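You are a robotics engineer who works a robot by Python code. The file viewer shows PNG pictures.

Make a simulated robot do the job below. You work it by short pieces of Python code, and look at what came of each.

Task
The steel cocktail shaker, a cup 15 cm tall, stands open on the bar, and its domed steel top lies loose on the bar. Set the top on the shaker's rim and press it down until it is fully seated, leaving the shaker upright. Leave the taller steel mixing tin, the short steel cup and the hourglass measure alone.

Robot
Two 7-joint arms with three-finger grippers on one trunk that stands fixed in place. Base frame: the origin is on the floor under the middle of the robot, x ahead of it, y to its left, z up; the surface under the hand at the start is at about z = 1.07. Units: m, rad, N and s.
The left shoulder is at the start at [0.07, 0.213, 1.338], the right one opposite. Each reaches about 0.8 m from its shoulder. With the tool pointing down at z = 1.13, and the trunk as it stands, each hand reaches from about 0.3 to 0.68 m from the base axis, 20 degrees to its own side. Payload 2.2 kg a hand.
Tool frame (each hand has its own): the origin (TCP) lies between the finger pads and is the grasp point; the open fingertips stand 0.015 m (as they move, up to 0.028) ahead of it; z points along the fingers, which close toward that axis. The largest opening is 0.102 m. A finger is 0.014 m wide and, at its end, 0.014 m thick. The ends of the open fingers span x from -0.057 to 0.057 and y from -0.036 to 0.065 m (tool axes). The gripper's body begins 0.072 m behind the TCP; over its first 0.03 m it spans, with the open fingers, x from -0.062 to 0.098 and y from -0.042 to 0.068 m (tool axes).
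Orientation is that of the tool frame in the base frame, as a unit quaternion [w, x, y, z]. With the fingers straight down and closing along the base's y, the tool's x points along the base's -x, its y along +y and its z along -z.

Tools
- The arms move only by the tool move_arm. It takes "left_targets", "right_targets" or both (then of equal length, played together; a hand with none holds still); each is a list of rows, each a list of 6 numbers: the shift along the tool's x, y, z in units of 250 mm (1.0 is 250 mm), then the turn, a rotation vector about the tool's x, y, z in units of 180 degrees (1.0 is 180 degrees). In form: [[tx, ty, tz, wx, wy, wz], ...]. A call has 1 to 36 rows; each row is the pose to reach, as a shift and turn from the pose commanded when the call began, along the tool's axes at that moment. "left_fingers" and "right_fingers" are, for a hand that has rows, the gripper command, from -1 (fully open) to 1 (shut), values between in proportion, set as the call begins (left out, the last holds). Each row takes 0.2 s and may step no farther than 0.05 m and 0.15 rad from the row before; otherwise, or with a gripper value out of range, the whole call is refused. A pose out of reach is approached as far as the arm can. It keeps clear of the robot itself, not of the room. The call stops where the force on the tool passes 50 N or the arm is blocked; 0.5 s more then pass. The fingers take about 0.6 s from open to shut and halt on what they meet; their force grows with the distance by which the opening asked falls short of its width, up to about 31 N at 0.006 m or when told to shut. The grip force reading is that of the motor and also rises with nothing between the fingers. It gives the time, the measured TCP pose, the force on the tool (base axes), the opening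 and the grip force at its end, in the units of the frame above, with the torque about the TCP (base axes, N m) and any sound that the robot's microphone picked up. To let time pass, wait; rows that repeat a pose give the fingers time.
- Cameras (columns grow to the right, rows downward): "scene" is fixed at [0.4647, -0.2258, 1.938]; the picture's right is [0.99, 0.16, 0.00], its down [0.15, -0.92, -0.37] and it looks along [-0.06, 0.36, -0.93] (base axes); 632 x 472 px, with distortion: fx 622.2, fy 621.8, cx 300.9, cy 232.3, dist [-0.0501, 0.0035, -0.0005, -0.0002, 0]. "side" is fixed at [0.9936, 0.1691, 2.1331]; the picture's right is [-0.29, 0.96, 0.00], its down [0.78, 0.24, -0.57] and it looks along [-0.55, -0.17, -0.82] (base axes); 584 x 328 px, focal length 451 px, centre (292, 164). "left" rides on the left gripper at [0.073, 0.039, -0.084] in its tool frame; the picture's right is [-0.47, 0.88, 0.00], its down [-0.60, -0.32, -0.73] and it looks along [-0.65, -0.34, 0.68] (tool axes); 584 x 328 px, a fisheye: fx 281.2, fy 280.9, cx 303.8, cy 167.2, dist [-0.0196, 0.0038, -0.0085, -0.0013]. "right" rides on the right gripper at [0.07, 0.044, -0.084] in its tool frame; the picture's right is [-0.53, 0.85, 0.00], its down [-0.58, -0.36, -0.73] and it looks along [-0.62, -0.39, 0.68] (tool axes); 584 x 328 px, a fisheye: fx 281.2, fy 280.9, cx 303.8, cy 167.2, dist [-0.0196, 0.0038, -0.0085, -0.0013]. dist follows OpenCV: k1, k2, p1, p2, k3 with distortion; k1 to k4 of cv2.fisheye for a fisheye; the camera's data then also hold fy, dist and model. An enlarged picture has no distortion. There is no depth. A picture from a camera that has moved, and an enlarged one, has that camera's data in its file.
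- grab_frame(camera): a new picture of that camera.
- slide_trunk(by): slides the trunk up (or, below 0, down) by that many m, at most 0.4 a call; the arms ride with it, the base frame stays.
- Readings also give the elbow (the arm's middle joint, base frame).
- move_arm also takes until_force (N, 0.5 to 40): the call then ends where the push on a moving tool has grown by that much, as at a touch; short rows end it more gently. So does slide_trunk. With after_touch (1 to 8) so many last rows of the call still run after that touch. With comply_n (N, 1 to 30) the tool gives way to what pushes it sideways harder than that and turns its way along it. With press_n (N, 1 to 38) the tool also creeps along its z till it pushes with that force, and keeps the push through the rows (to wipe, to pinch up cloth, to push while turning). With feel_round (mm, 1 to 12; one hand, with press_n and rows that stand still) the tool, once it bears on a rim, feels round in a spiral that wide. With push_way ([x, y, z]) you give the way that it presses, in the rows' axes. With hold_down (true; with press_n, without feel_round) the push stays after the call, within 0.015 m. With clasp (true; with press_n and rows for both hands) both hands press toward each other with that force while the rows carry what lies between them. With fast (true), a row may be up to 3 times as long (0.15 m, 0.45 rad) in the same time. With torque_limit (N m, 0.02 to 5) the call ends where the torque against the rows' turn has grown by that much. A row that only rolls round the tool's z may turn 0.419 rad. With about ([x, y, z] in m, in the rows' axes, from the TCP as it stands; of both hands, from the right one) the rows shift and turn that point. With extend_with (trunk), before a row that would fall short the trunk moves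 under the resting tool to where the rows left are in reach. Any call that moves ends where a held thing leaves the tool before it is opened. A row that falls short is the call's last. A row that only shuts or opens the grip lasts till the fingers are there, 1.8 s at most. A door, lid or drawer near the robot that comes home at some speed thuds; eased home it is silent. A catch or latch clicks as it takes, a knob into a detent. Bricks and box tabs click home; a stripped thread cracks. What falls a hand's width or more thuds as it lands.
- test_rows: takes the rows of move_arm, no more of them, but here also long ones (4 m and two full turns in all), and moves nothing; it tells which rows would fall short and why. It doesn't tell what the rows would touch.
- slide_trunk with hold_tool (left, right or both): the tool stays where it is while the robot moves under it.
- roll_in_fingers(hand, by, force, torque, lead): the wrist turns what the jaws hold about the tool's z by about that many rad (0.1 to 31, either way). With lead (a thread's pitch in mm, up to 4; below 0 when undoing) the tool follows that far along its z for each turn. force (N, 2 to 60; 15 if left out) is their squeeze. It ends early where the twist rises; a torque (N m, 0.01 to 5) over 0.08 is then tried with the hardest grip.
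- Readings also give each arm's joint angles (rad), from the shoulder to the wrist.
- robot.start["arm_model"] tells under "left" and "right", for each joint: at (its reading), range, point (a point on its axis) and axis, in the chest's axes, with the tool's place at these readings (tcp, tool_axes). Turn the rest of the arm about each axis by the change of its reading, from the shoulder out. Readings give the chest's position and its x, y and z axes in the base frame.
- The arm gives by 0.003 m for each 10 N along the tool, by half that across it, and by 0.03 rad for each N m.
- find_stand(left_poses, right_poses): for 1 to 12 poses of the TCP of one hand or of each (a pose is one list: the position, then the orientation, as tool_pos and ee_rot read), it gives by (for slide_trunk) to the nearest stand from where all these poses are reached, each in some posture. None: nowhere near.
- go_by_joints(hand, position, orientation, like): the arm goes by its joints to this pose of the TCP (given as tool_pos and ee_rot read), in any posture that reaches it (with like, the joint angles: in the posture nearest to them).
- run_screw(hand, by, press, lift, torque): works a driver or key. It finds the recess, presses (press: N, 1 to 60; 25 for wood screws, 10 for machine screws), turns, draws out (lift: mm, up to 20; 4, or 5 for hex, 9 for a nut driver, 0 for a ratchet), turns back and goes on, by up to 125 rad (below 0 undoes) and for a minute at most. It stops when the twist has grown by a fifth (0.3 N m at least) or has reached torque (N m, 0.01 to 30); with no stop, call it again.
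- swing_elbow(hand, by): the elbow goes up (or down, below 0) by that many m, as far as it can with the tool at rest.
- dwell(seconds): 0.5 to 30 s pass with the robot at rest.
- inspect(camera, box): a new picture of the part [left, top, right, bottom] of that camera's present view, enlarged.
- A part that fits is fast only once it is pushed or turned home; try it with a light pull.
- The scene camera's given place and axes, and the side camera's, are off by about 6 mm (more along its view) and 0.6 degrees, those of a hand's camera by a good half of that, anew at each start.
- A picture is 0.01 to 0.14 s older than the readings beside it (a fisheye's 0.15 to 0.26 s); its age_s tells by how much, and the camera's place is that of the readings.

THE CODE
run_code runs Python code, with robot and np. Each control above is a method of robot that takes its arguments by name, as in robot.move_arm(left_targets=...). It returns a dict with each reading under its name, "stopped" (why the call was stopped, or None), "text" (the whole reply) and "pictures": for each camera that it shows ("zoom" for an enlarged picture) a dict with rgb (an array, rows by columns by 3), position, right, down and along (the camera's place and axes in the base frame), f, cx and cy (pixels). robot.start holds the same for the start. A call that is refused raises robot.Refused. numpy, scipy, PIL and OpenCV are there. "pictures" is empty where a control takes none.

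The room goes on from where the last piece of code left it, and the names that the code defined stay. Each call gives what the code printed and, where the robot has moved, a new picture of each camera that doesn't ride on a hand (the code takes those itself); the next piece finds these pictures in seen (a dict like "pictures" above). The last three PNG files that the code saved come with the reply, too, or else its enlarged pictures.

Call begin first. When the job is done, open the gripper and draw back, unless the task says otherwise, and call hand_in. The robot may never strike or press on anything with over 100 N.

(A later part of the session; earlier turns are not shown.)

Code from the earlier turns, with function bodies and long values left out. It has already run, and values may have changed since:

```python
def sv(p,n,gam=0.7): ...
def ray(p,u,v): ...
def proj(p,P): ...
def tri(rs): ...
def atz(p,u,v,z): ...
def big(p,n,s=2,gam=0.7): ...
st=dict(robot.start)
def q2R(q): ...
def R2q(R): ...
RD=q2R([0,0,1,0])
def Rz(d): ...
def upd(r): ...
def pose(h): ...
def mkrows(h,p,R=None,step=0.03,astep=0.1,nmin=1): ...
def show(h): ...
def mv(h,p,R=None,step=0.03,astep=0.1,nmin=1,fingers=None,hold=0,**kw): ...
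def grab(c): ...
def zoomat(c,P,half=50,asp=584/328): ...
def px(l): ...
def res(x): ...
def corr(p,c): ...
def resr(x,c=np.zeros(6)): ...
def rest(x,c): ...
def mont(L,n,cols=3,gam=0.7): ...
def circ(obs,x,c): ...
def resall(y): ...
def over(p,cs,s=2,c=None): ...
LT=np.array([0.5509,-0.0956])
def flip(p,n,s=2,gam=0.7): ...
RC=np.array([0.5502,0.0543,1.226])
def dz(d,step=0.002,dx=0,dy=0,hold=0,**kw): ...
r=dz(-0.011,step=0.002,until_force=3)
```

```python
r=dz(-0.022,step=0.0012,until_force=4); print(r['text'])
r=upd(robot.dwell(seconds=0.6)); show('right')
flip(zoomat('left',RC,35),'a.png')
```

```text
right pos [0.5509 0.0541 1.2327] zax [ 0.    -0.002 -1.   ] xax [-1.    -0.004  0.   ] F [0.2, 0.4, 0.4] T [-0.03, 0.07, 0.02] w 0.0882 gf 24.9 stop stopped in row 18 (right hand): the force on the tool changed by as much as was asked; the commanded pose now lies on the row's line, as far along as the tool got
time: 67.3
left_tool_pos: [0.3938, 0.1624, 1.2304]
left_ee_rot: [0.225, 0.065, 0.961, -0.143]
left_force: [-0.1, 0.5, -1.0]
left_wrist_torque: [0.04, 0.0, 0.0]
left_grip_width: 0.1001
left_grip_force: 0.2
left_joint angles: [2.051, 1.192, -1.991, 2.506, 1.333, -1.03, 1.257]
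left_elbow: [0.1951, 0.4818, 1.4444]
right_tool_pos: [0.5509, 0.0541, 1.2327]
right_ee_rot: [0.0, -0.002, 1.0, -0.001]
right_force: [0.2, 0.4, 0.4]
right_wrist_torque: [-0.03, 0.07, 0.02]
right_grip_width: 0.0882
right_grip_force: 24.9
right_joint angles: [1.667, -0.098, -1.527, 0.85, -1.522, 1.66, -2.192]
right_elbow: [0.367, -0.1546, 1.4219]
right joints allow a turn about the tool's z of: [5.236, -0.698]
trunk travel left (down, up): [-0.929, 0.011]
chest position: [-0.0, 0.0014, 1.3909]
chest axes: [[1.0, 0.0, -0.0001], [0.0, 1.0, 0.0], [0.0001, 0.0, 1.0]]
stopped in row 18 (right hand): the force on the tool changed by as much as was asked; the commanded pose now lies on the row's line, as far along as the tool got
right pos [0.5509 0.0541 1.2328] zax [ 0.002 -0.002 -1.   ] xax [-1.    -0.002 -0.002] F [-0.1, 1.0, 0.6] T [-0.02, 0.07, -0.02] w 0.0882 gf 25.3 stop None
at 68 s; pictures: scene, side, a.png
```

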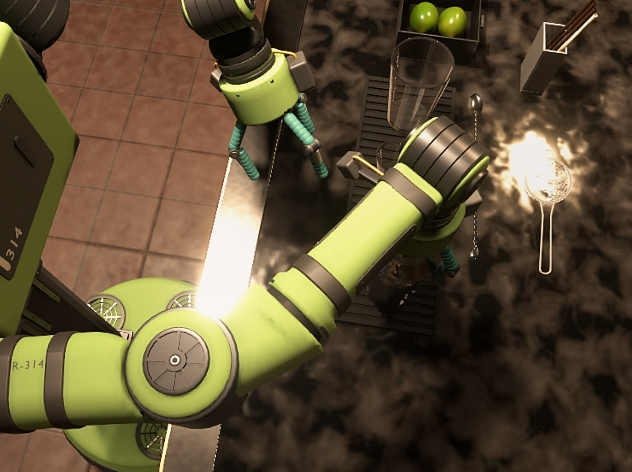

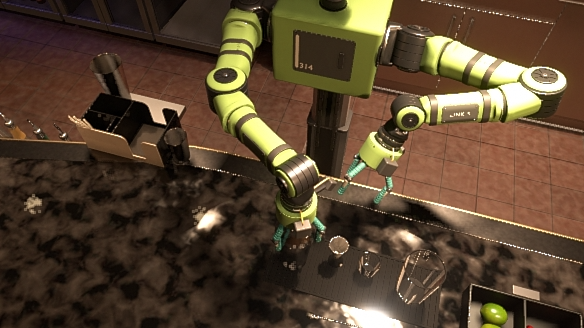

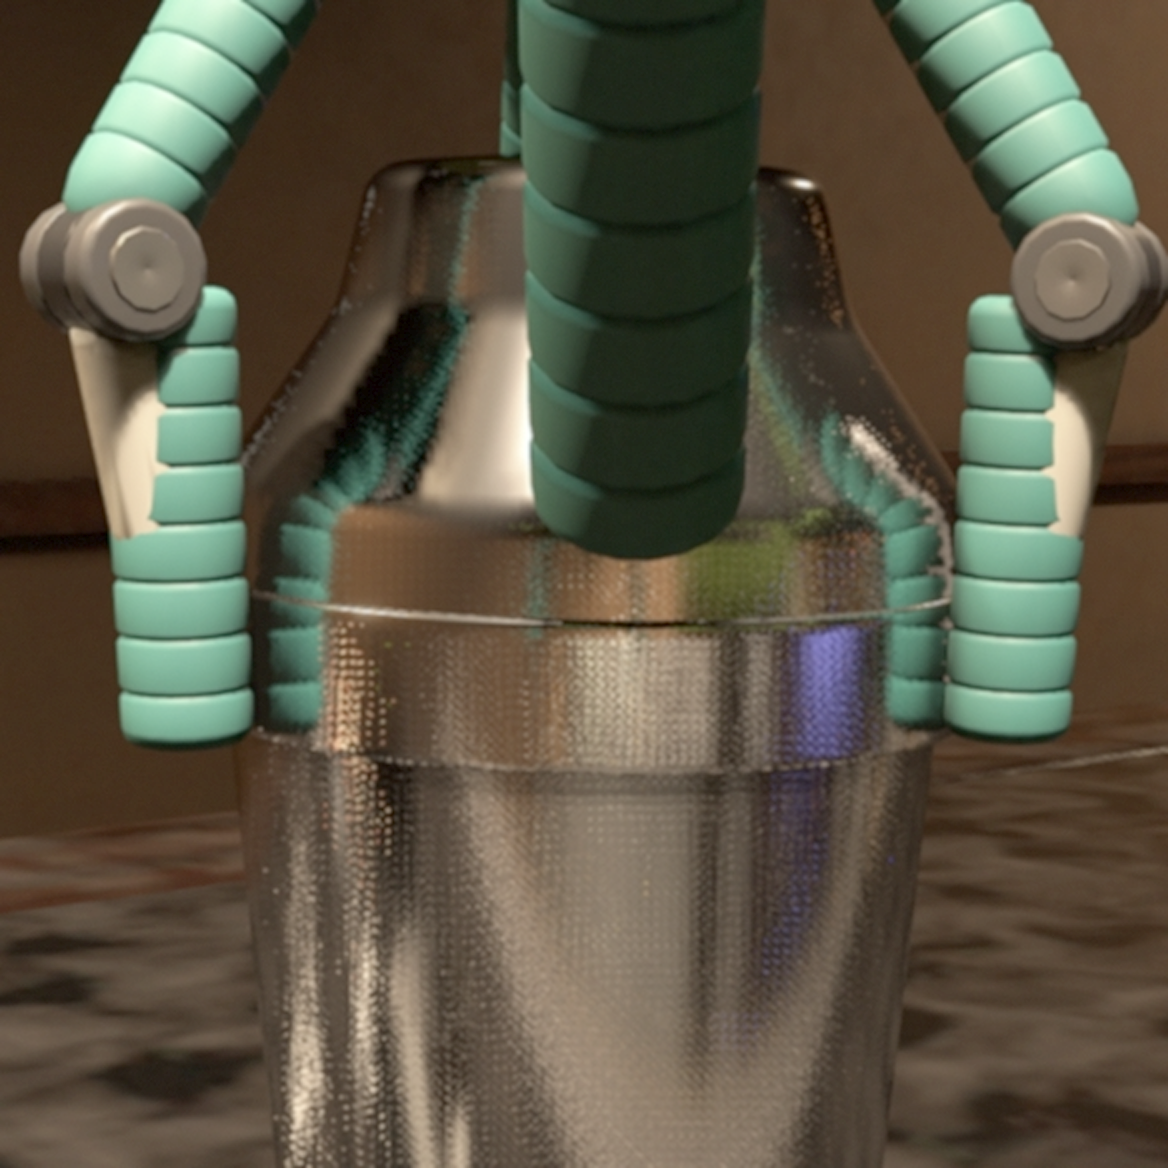

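```python
for i in range(10):
    r=dz(-0.0012,step=0.0006,hold=3)
    ex=[l for l in r['text'].split('\n') if 'sound' in l or 'click' in l or 'micro' in l or 'heard' in l]
    if ex: print(ex)
    F=st['right_force']
    if F[2]>28 or np.hypot(F[0],F[1])>6 or st['stopped']: break
flip(zoomat('left',RC,35),'a.png')
```

```text
right pos [0.5492 0.0545 1.2337] zax [ 0.002 -0.002 -1.   ] xax [-1.    -0.006 -0.002] F [0.5, -1.2, 1.9] T [-0.08, 0.07, 0.02] w 0.0882 gf 25.6 stop None
right pos [0.5492 0.0543 1.2336] zax [ 0.    -0.002 -1.   ] xax [-1.    -0.006  0.   ] F [0.2, -0.4, 5.0] T [-0.09, 0.14, 0.02] w 0.0882 gf 24.9 stop None
right pos [0.5489 0.0542 1.2334] zax [ 0.    -0.002 -1.   ] xax [-1.    -0.006  0.   ] F [-0.1, -0.7, 6.1] T [-0.18, 0.22, 0.0] w 0.0882 gf 25.3 stop None
right pos [0.5487 0.0545 1.2333] zax [ 0.002 -0.002 -1.   ] xax [-1.    -0.006 -0.002] F [0.6, -1.4, 7.1] T [-0.12, 0.17, 0.03] w 0.0882 gf 25.4 stop None
right pos [0.5488 0.0543 1.2332] zax [ 0.004 -0.002 -1.   ] xax [-1.    -0.006 -0.004] F [1.4, -0.4, 10.3] T [-0.11, 0.12, 0.01] w 0.0882 gf 25.5 stop None
right pos [0.5487 0.055  1.2331] zax [ 0.004  0.    -1.   ] xax [-1.    -0.004 -0.004] F [2.0, -0.4, 11.0] T [-0.08, 0.18, 0.02] w 0.0882 gf 25.3 stop None
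right pos [0.5489 0.0551 1.2329] zax [ 0.004  0.    -1.   ] xax [-1.    -0.004 -0.004] F [1.8, -1.1, 13.3] T [-0.05, 0.11, -0.01] w 0.0882 gf 26.1 stop None
right pos [0.5492 0.0554 1.233 ] zax [ 0.008  0.002 -1.   ] xax [-1.    -0.004 -0.008] F [2.4, -0.7, 15.3] T [-0.03, 0.03, -0.01] w 0.0882 gf 25.8 stop None
['heard: snap']
right pos [0.5491 0.0554 1.2327] zax [ 0.01   0.002 -1.   ] xax [-1.    -0.004 -0.01 ] F [0.9, 0.0, 17.5] T [-0.11, -0.06, -0.01] w 0.0882 gf 25.3 stop None
right pos [0.5493 0.0556 1.232 ] zax [ 0.01   0.002 -1.   ] xax [-1.    -0.004 -0.01 ] F [3.1, 0.5, 18.8] T [-0.1, -0.07, 0.02] w 0.0881 gf 26.2 stop None
at 79 s; pictures: scene, side, a.png
```

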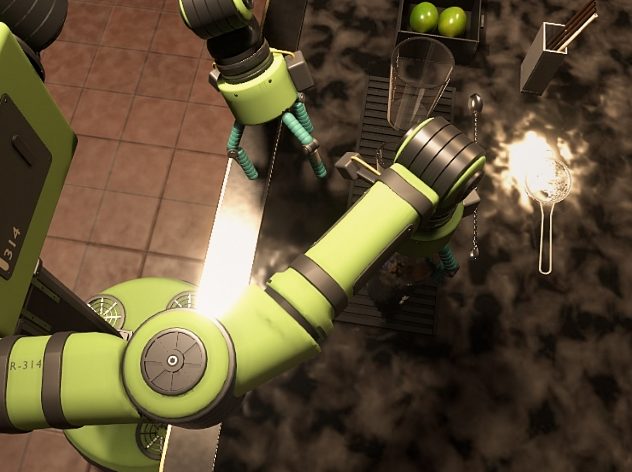

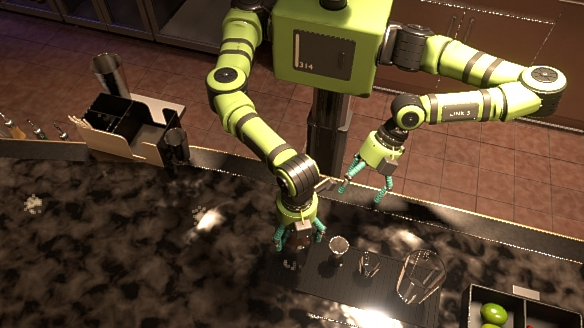

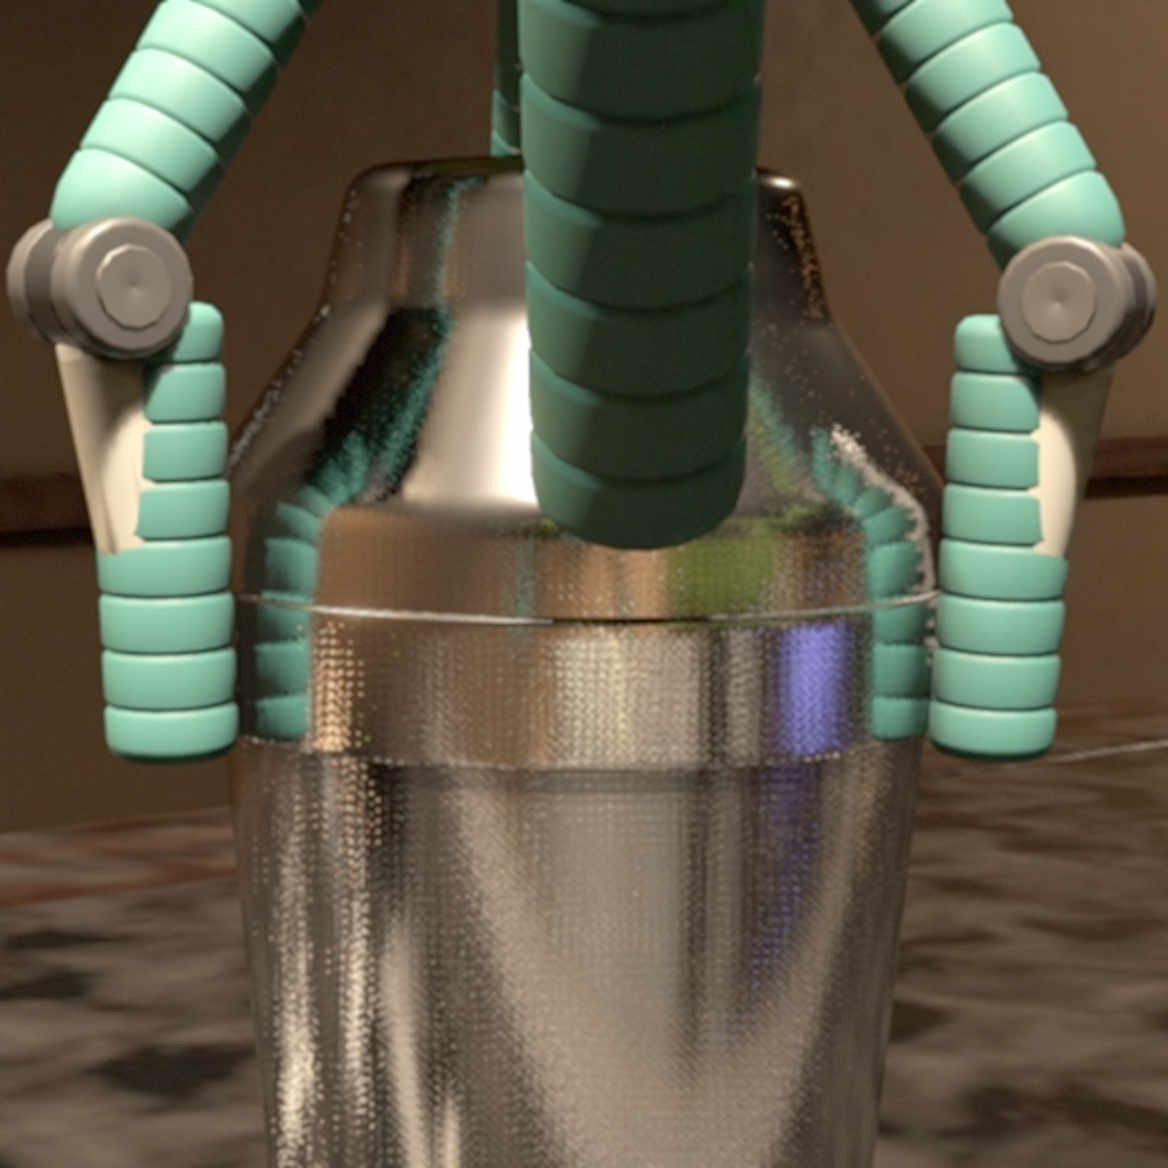

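```python
for i in range(12):
    r=dz(0.0012,step=0.0006,hold=3)
    ex=[l for l in r['text'].split('\n') if 'heard' in l]
    if ex: print(ex)
    if st['right_tool_pos'][2]>1.2350 or st['right_force'][2]<-4: break
r=upd(robot.dwell(seconds=1.0)); show('right')
flip(zoomat('left',RC-[0,0,0.05],75),'a.png')
```

```text
right pos [0.5494 0.0557 1.2318] zax [ 0.01   0.002 -1.   ] xax [-1.    -0.004 -0.01 ] F [-0.2, -0.6, 14.3] T [-0.07, -0.13, -0.03] w 0.0881 gf 25.0 stop None
right pos [0.5493 0.0556 1.2319] zax [ 0.01   0.002 -1.   ] xax [-1.    -0.004 -0.01 ] F [1.9, -0.3, 12.4] T [-0.1, -0.16, 0.02] w 0.0881 gf 25.9 stop None
right pos [0.5493 0.0557 1.2319] zax [ 0.01   0.002 -1.   ] xax [-1.    -0.004 -0.01 ] F [0.8, -0.7, 11.7] T [-0.07, -0.14, -0.02] w 0.0881 gf 25.2 stop None
right pos [0.5493 0.0557 1.2319] zax [ 0.01   0.002 -1.   ] xax [-1.    -0.004 -0.01 ] F [2.0, -0.6, 9.5] T [-0.09, -0.15, -0.01] w 0.0881 gf 25.9 stop None
right pos [0.5493 0.0557 1.2319] zax [ 0.01   0.002 -1.   ] xax [-1.    -0.004 -0.01 ] F [0.9, -1.5, 7.6] T [-0.06, -0.16, -0.01] w 0.0881 gf 25.2 stop None
right pos [0.5494 0.0557 1.2319] zax [ 0.01   0.002 -1.   ] xax [-1.    -0.006 -0.01 ] F [-0.1, -0.6, 5.7] T [-0.02, -0.2, -0.02] w 0.0881 gf 25.7 stop None
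right pos [0.5497 0.0557 1.232 ] zax [ 0.008  0.    -1.   ] xax [-1.    -0.006 -0.008] F [0.9, -0.4, 1.2] T [-0.01, -0.23, -0.01] w 0.0881 gf 25.5 stop None
right pos [0.5507 0.0555 1.2329] zax [ 0.006  0.    -1.   ] xax [-1.    -0.004 -0.006] F [0.8, 0.1, 0.9] T [0.02, -0.12, -0.02] w 0.0881 gf 25.3 stop None
right pos [0.5499 0.0544 1.231 ] zax [ 0.002  0.    -1.   ] xax [-1.    -0.004 -0.002] F [-0.2, -0.1, -2.4] T [0.0, 0.01, 0.02] w 0.0881 gf 25.1 stop None
right pos [0.5503 0.0552 1.2332] zax [ 0.002  0.    -1.   ] xax [-1.    -0.004 -0.002] F [-1.0, -0.2, -2.4] T [0.01, -0.01, -0.01] w 0.0881 gf 24.9 stop None
right pos [0.5505 0.0553 1.233 ] zax [ 0.002  0.    -1.   ] xax [-1.    -0.006 -0.002] F [-0.8, -0.1, -2.1] T [0.01, 0.0, -0.03] w 0.0881 gf 25.6 stop None
right pos [0.5507 0.0538 1.2348] zax [ 0.002  0.    -1.   ] xax [-1.    -0.004 -0.002] F [-0.3, 0.5, -3.1] T [0.01, 0.0, -0.02] w 0.0881 gf 25.0 stop None
right pos [0.5507 0.0541 1.2348] zax [ 0.002  0.    -1.   ] xax [-1.    -0.004 -0.002] F [0.5, 0.6, -2.1] T [0.01, -0.01, 0.02] w 0.0881 gf 24.8 stop None
at 93 s; pictures: scene, side, a.png
```

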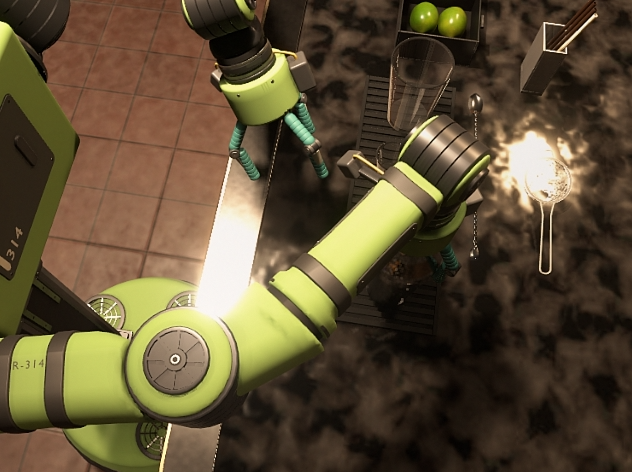

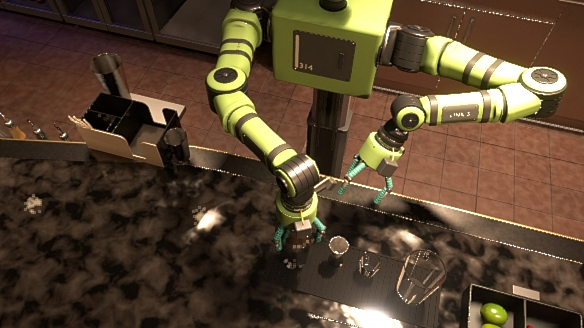

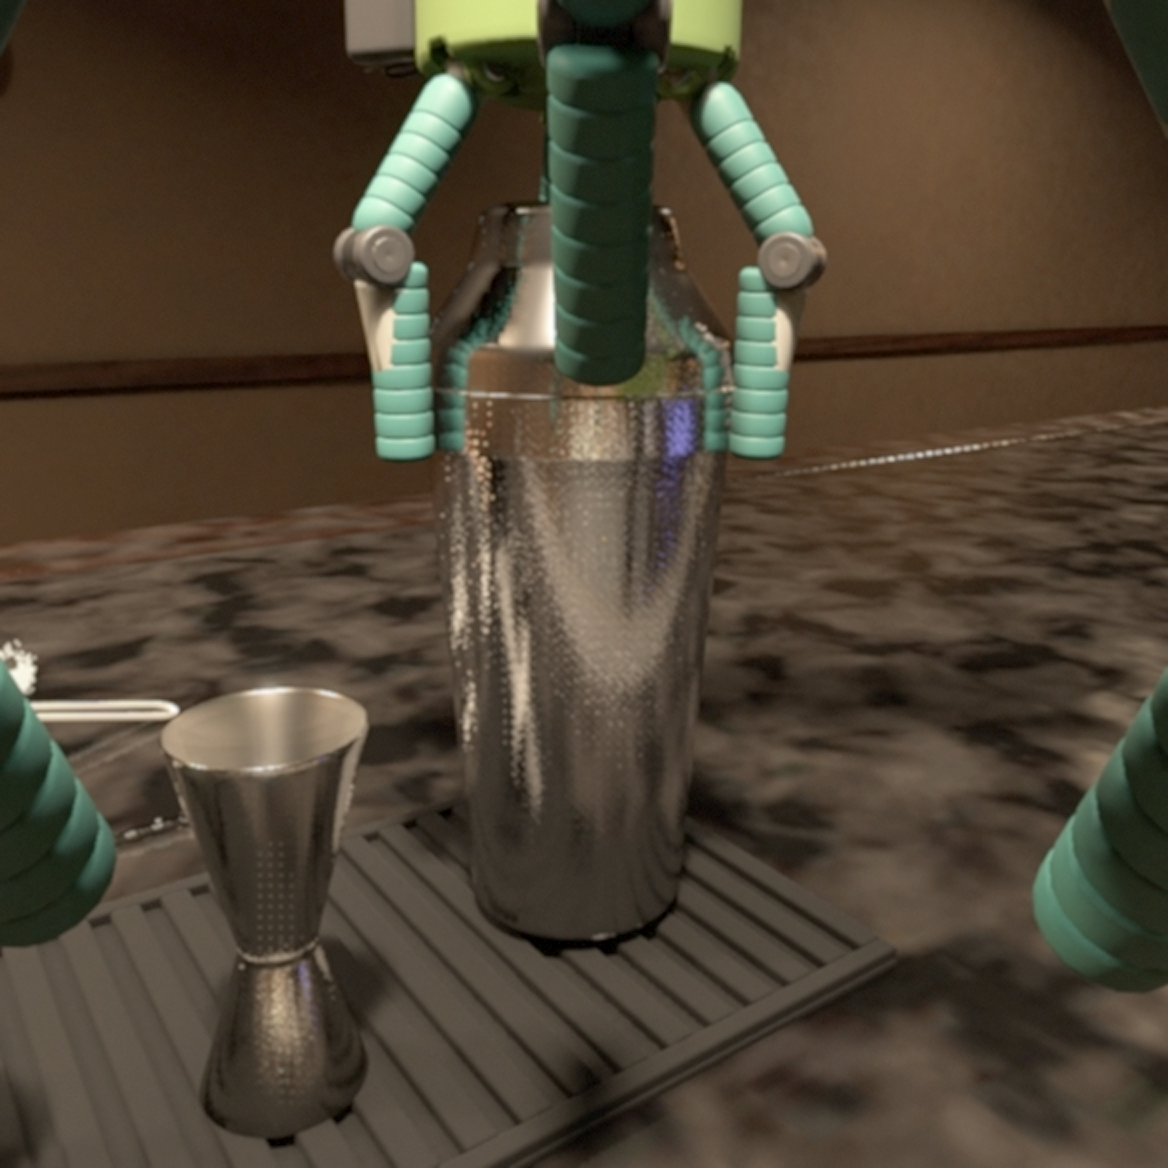

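```python
r=dz(-0.006,step=0.0006,until_force=3.5)
r=upd(robot.move_arm(right_targets=[[0]*6]*5,right_fingers=-1)); show('right')
robot.dwell(seconds=0.5)
zA=zoomat('left',RC,35); flip(zA,'a.png')
r=dz(0.085,step=0.01)
r=mv('right',[0.5502,0.0545,1.32],RD,fingers=0.75,hold=5)
flip(zoomat('left',RC+[0,0,0.03],50),'b.png')
```

```text
right pos [0.5501 0.055  1.2316] zax [ 0.002  0.    -1.   ] xax [-1.    -0.004 -0.002] F [0.2, -0.3, -0.5] T [0.01, -0.04, 0.01] w 0.0881 gf 25.2 stop stopped in row 11 (right hand): the force on the tool changed by as much as was asked; the commanded pose now lies on the row's line, as far along as the tool got
right pos [0.5501 0.055  1.2316] zax [ 0.002  0.    -1.   ] xax [-1.    -0.004 -0.002] F [0.1, 0.3, -0.5] T [-0.01, -0.01, 0.01] w 0.0998 gf 0.0 stop None
right pos [0.5504 0.0549 1.3166] zax [ 0.002  0.    -1.   ] xax [-1.    -0.006 -0.002] F [-0.6, -0.8, 0.4] T [-0.01, -0.01, 0.0] w 0.0998 gf 0.0 stop None
right pos [0.5491 0.0544 1.3193] zax [ 0.002 -0.    -1.   ] xax [-1.     0.004 -0.002] F [0.3, 0.8, -0.2] T [-0.02, 0.03, 0.01] w 0.0107 gf 0.1 stop None
at 102 s; pictures: scene, side, a.png, b.png
```

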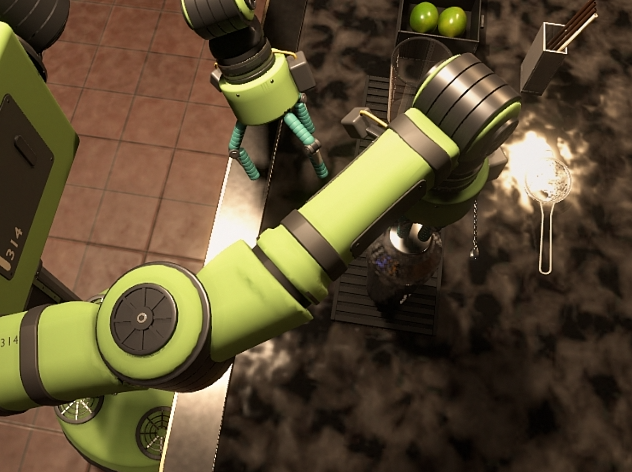

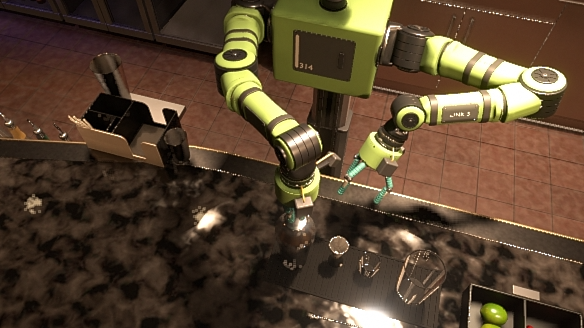

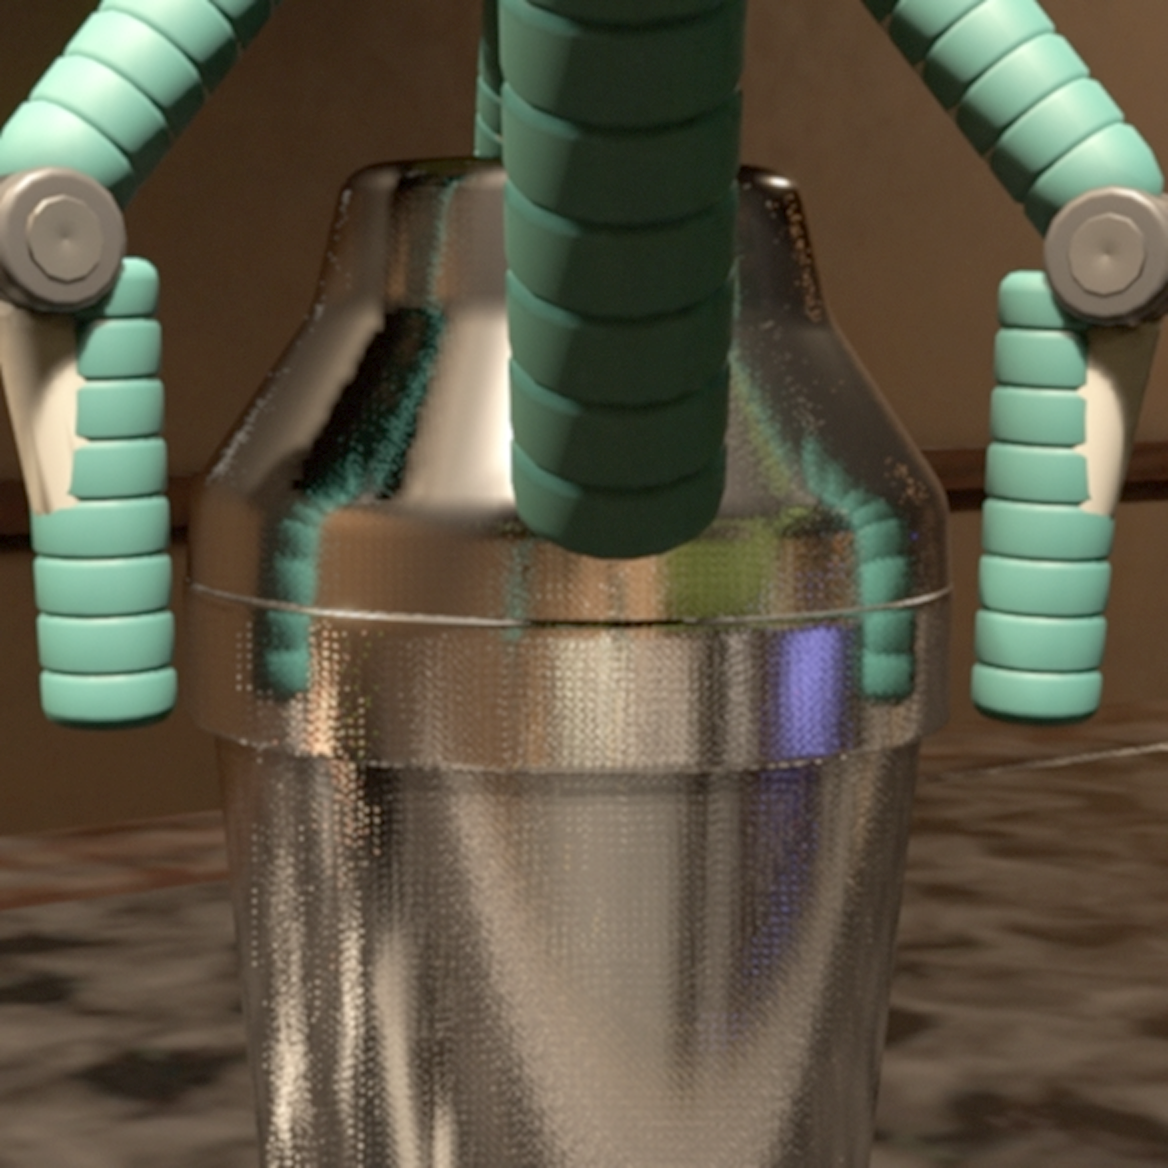

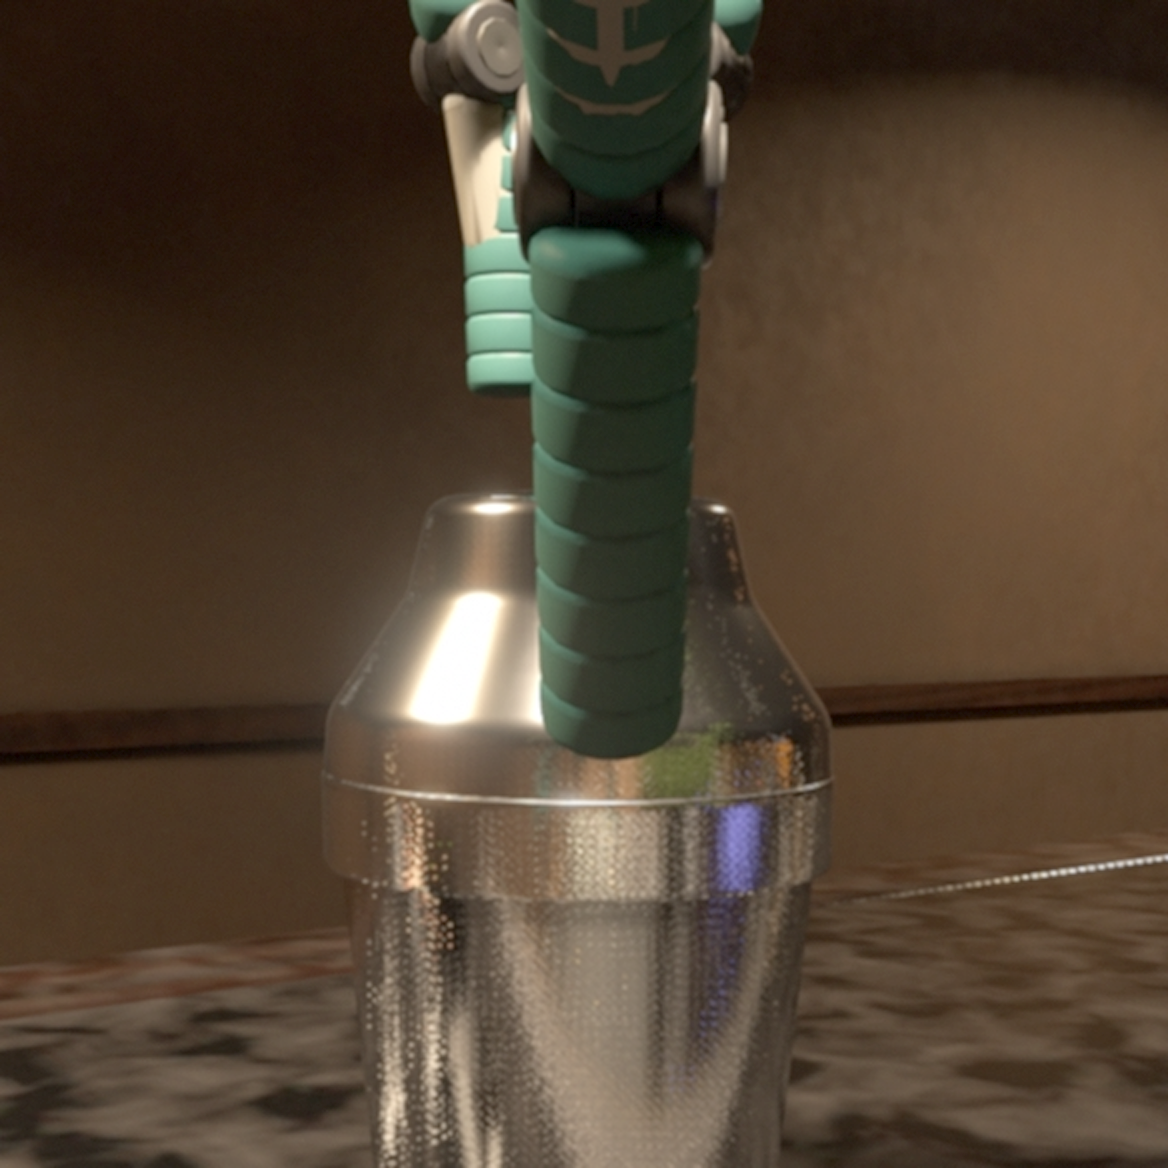

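```python
r=dz(-0.028,step=0.001,until_force=3)
for i in range(12):
    r=dz(-0.0016,step=0.0008,hold=2)
    ex=[l for l in r['text'].split('\n') if 'heard' in l]
    if ex: print(ex)
    F=st['right_force']
    if F[2]>29 or np.hypot(F[0],F[1])>6 or st['stopped']: break
upd(robot.dwell(seconds=0.7)); show('right')
flip(zoomat('left',RC,35),'a.png')
r=dz(0.02,step=0.002)
r=dz(0.03,step=0.01)
robot.dwell(seconds=0.5)
flip(zoomat('left',RC,35),'b.png')
```

```text
right pos [0.5506 0.0543 1.3054] zax [ 0.002 -0.    -1.   ] xax [-1.     0.004 -0.002] F [0.6, -0.1, 0.2] T [-0.01, -0.01, 0.01] w 0.0107 gf 0.0 stop stopped in row 19 (right hand): the force on the tool changed by as much as was asked; the commanded pose now lies on the row's line, as far along as the tool got
right pos [0.5501 0.0542 1.3053] zax [ 0.004 -0.    -1.   ] xax [-1.     0.002 -0.004] F [0.8, 1.0, 4.1] T [-0.04, -0.02, -0.03] w 0.0106 gf 0.1 stop None
right pos [0.5486 0.0536 1.3043] zax [ 0.008 -0.    -1.   ] xax [-1.     0.004 -0.008] F [1.2, -0.1, 6.3] T [0.0, 0.0, 0.01] w 0.0106 gf 0.1 stop None
right pos [0.5484 0.0535 1.3042] zax [ 0.008  0.002 -1.   ] xax [-1.     0.006 -0.008] F [1.9, 0.0, 10.0] T [0.0, -0.02, -0.03] w 0.0106 gf 0.0 stop None
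right pos [0.5487 0.0535 1.3042] zax [ 0.01 -0.   -1.  ] xax [-1.     0.006 -0.01 ] F [1.6, -0.4, 11.8] T [-0.02, -0.01, -0.01] w 0.0106 gf 0.1 stop None
right pos [0.5487 0.0535 1.3041] zax [ 0.012  0.002 -1.   ] xax [-1.     0.006 -0.012] F [2.6, 0.2, 14.7] T [-0.03, -0.05, -0.03] w 0.0106 gf 0.0 stop None
right pos [0.5486 0.0535 1.3041] zax [ 0.012  0.002 -1.   ] xax [-1.     0.006 -0.012] F [1.9, -0.5, 16.1] T [-0.02, -0.04, 0.0] w 0.0106 gf 0.1 stop None
right pos [0.5482 0.0535 1.304 ] zax [ 0.016  0.004 -1.   ] xax [-1.     0.004 -0.016] F [2.1, -1.3, 21.8] T [-0.05, -0.04, 0.02] w 0.0106 gf 0.1 stop None
right pos [0.5483 0.0533 1.3046] zax [ 0.016  0.004 -1.   ] xax [-1.     0.004 -0.016] F [3.2, -0.8, 22.2] T [-0.07, -0.04, 0.0] w 0.0106 gf 0.1 stop None
right pos [0.5483 0.0532 1.3046] zax [ 0.018  0.006 -1.   ] xax [-1.     0.004 -0.018] F [2.9, 0.3, 26.0] T [-0.02, -0.06, 0.02] w 0.0111 gf 0.2 stop None
right pos [0.5478 0.0531 1.3046] zax [ 0.018  0.006 -1.   ] xax [-1.     0.006 -0.018] F [3.7, 0.3, 28.1] T [-0.01, -0.09, 0.03] w 0.0111 gf 0.2 stop None
right pos [0.5481 0.0531 1.3045] zax [ 0.022  0.006 -1.   ] xax [-1.     0.008 -0.022] F [5.3, -0.3, 31.1] T [-0.05, -0.1, 0.02] w 0.0111 gf 0.9 stop None
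right pos [0.5481 0.0531 1.3045] zax [ 0.022  0.006 -1.   ] xax [-1.     0.008 -0.022] F [3.8, 0.0, 30.6] T [-0.03, -0.07, -0.01] w 0.0111 gf 0.5 stop None
right pos [0.5487 0.0541 1.3064] zax [ 0.004 -0.002 -1.   ] xax [-1.     0.006 -0.004] F [0.2, -1.2, -0.7] T [0.01, 0.02, 0.0] w 0.0111 gf 0.1 stop None
right pos [0.5502 0.0545 1.3383] zax [ 0.004 -0.002 -1.   ] xax [-1.     0.004 -0.004] F [0.6, -0.1, -0.4] T [-0.03, -0.01, -0.03] w 0.0111 gf 0.0 stop None
at 121 s; pictures: scene, side, a.png, b.png
```

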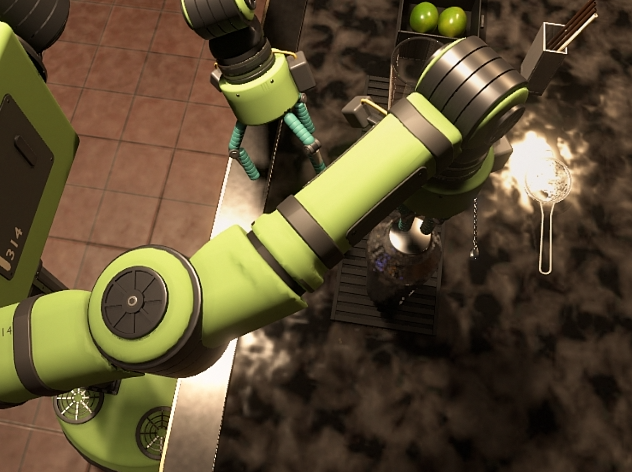

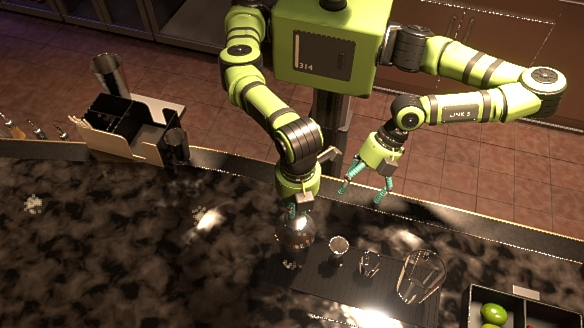

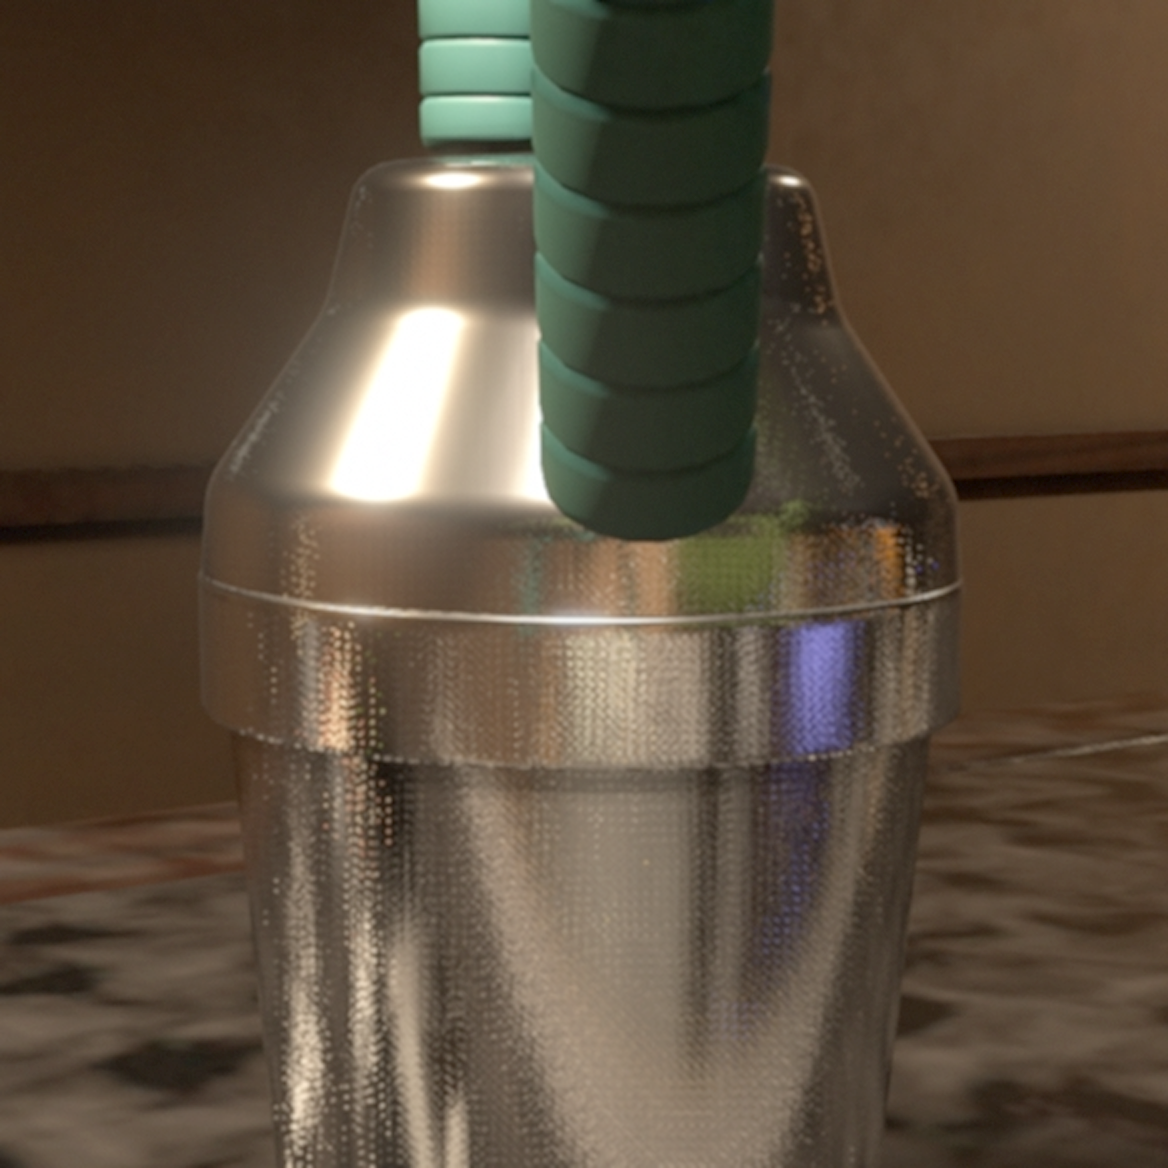

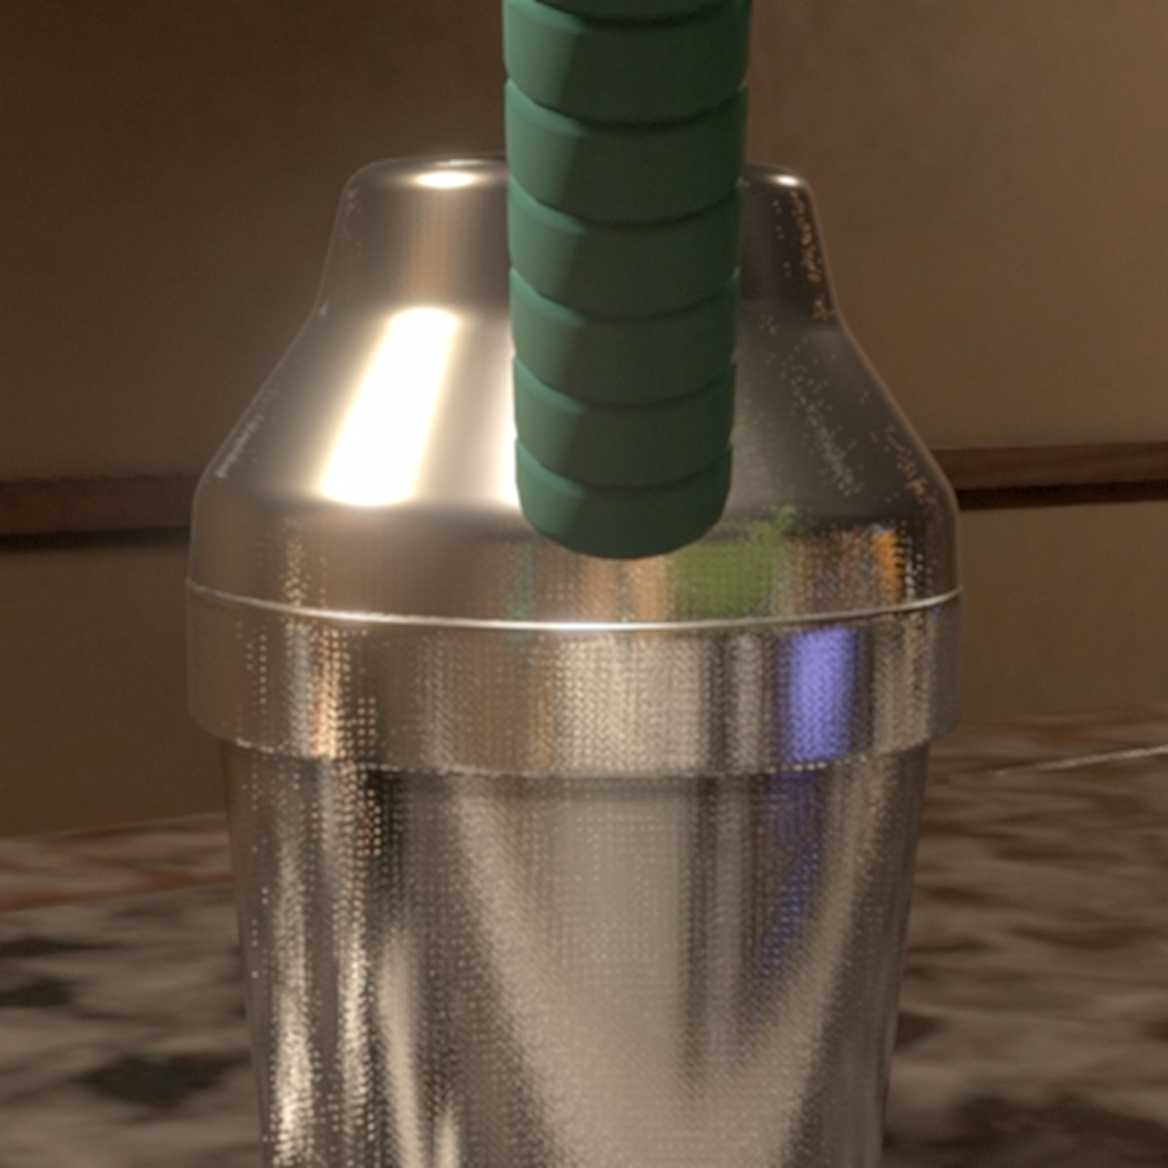

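```python
mv('right',[0.53,0.02,1.36],RD,fingers=-1)
mv('right',[0.42,-0.12,1.36],RD)
mv('right',[0.40,-0.16,1.33],Rz(45)*RD)
robot.dwell(seconds=0.5)
flip(zoomat('right',RC-[0,0,0.03],55),'a.png')
flip(zoomat('left',RC-[0,0,0.05],75),'b.png')
mv('right',[0.37,-0.19,1.38],RD)
mv('left',[0.36,0.25,1.38],RD)
sv(robot.inspect(camera='side',box=[60,40,460,328])['pictures']['zoom'],'c.png')
```

```text
right pos [0.5296 0.0208 1.3576] zax [-0.    -0.002 -1.   ] xax [-1.     0.004 -0.   ] F [0.1, 1.1, -0.4] T [0.02, 0.03, 0.01] w 0.1 gf 0.0 stop None
right pos [ 0.4196 -0.1206  1.3605] zax [-0.006  0.006 -1.   ] xax [-1.    -0.004  0.006] F [-0.7, 0.0, 0.3] T [0.02, 0.02, -0.02] w 0.1 gf 0.1 stop None
right pos [ 0.401  -0.16    1.3306] zax [ 0.001  0.003 -1.   ] xax [-0.705 -0.709 -0.003] F [-0.7, 0.4, 0.6] T [0.0, 0.03, -0.01] w 0.1 gf 0.1 stop None
right pos [ 0.37   -0.1904  1.3779] zax [ 0.002 -0.002 -1.   ] xax [-1.     0.006 -0.002] F [-1.0, -0.4, 0.0] T [-0.03, -0.02, -0.02] w 0.1 gf 0.0 stop None
left pos [0.3591 0.2493 1.3804] zax [ 0.002 -0.002 -1.   ] xax [-1.    -0.    -0.002] F [0.3, -0.3, -0.1] T [0.02, -0.02, -0.01] w 0.1001 gf 0.0 stop None
at 131 s; pictures: scene, side, a.png, b.png, c.png
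```

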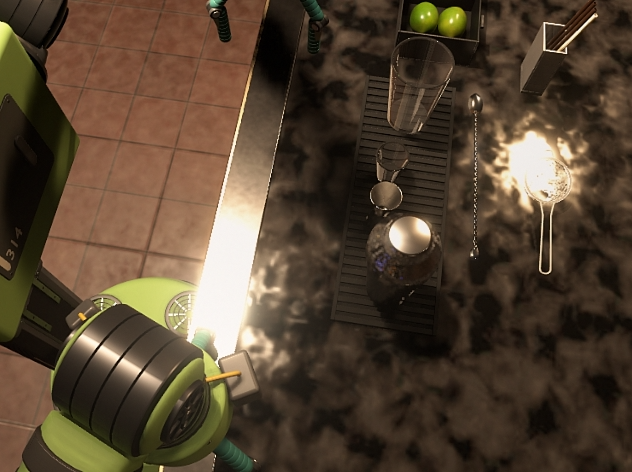

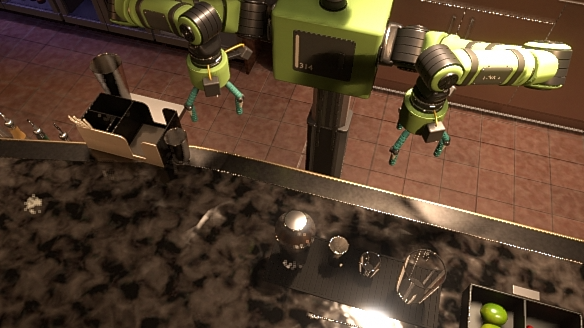

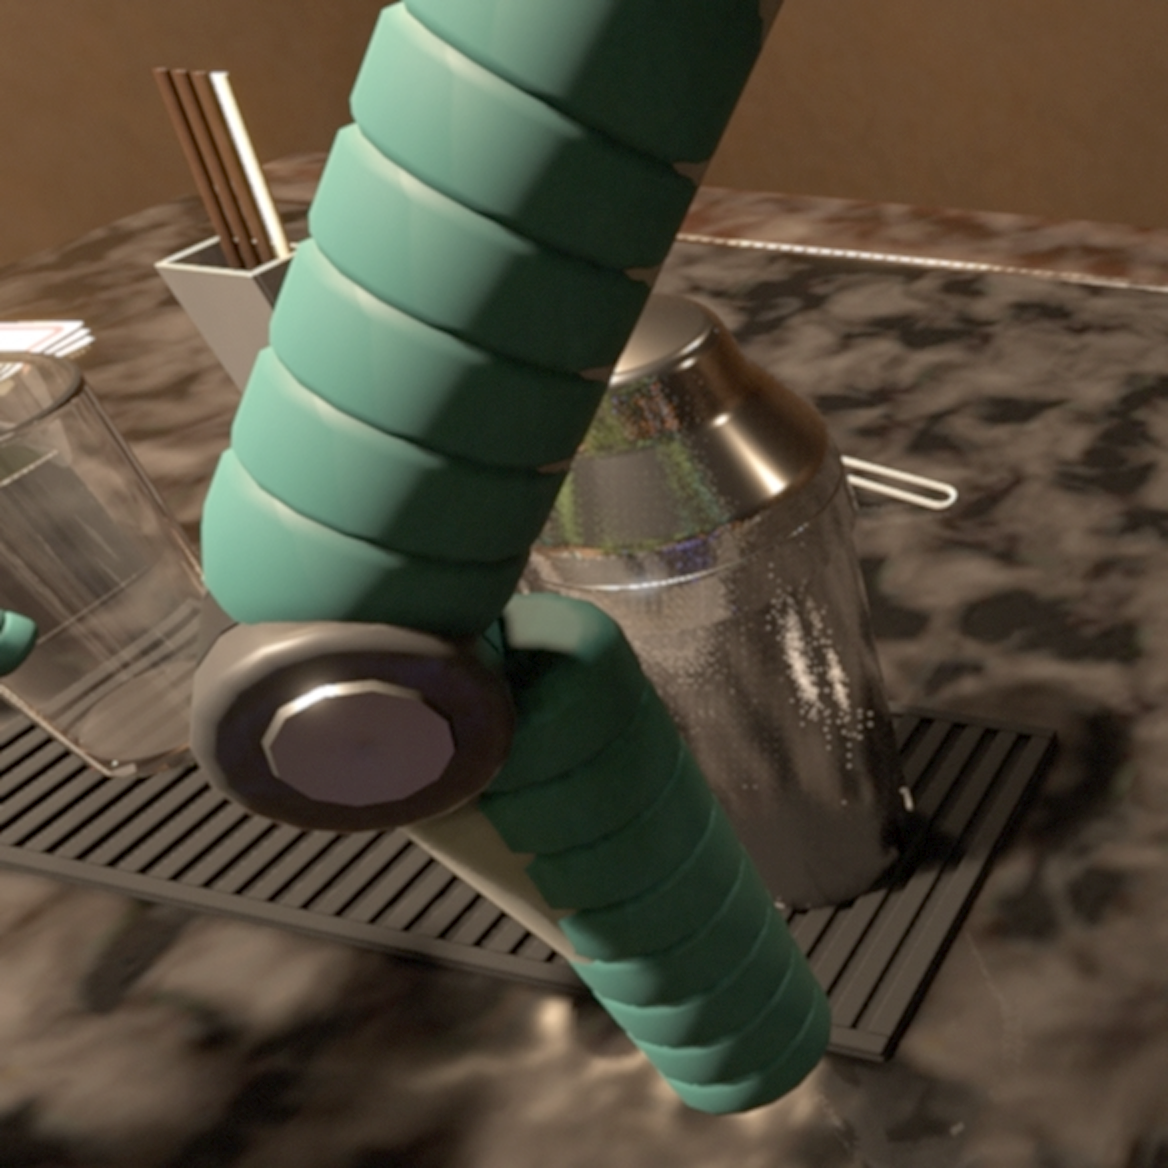

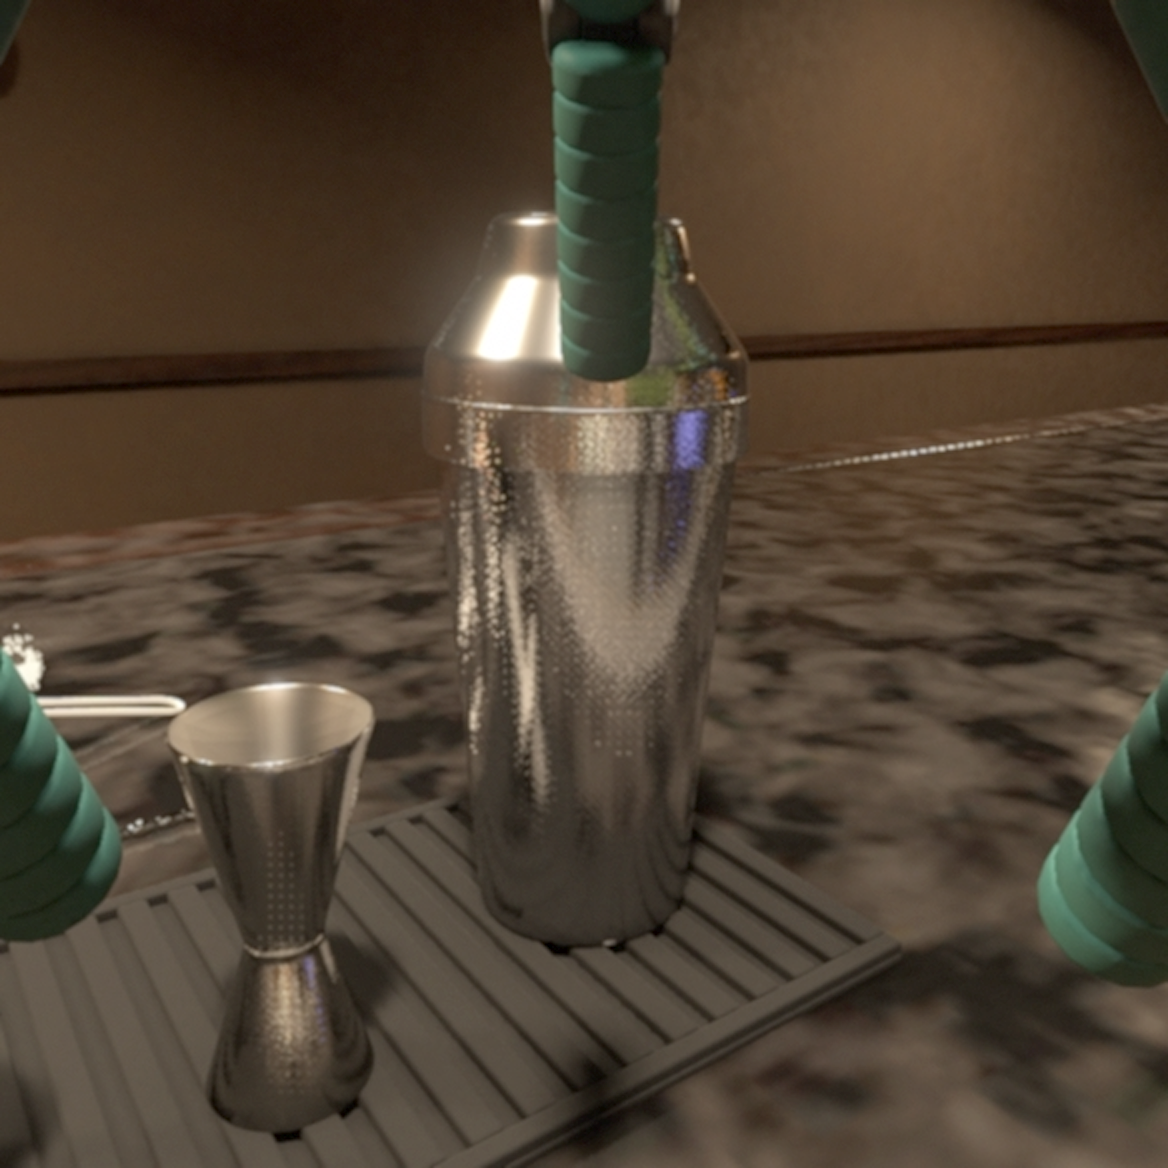

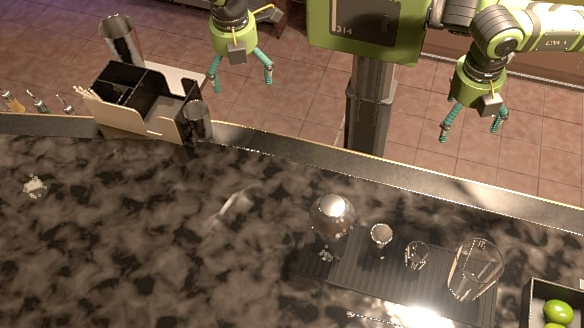

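Request:
hand_in()

```text
Handed in.
```

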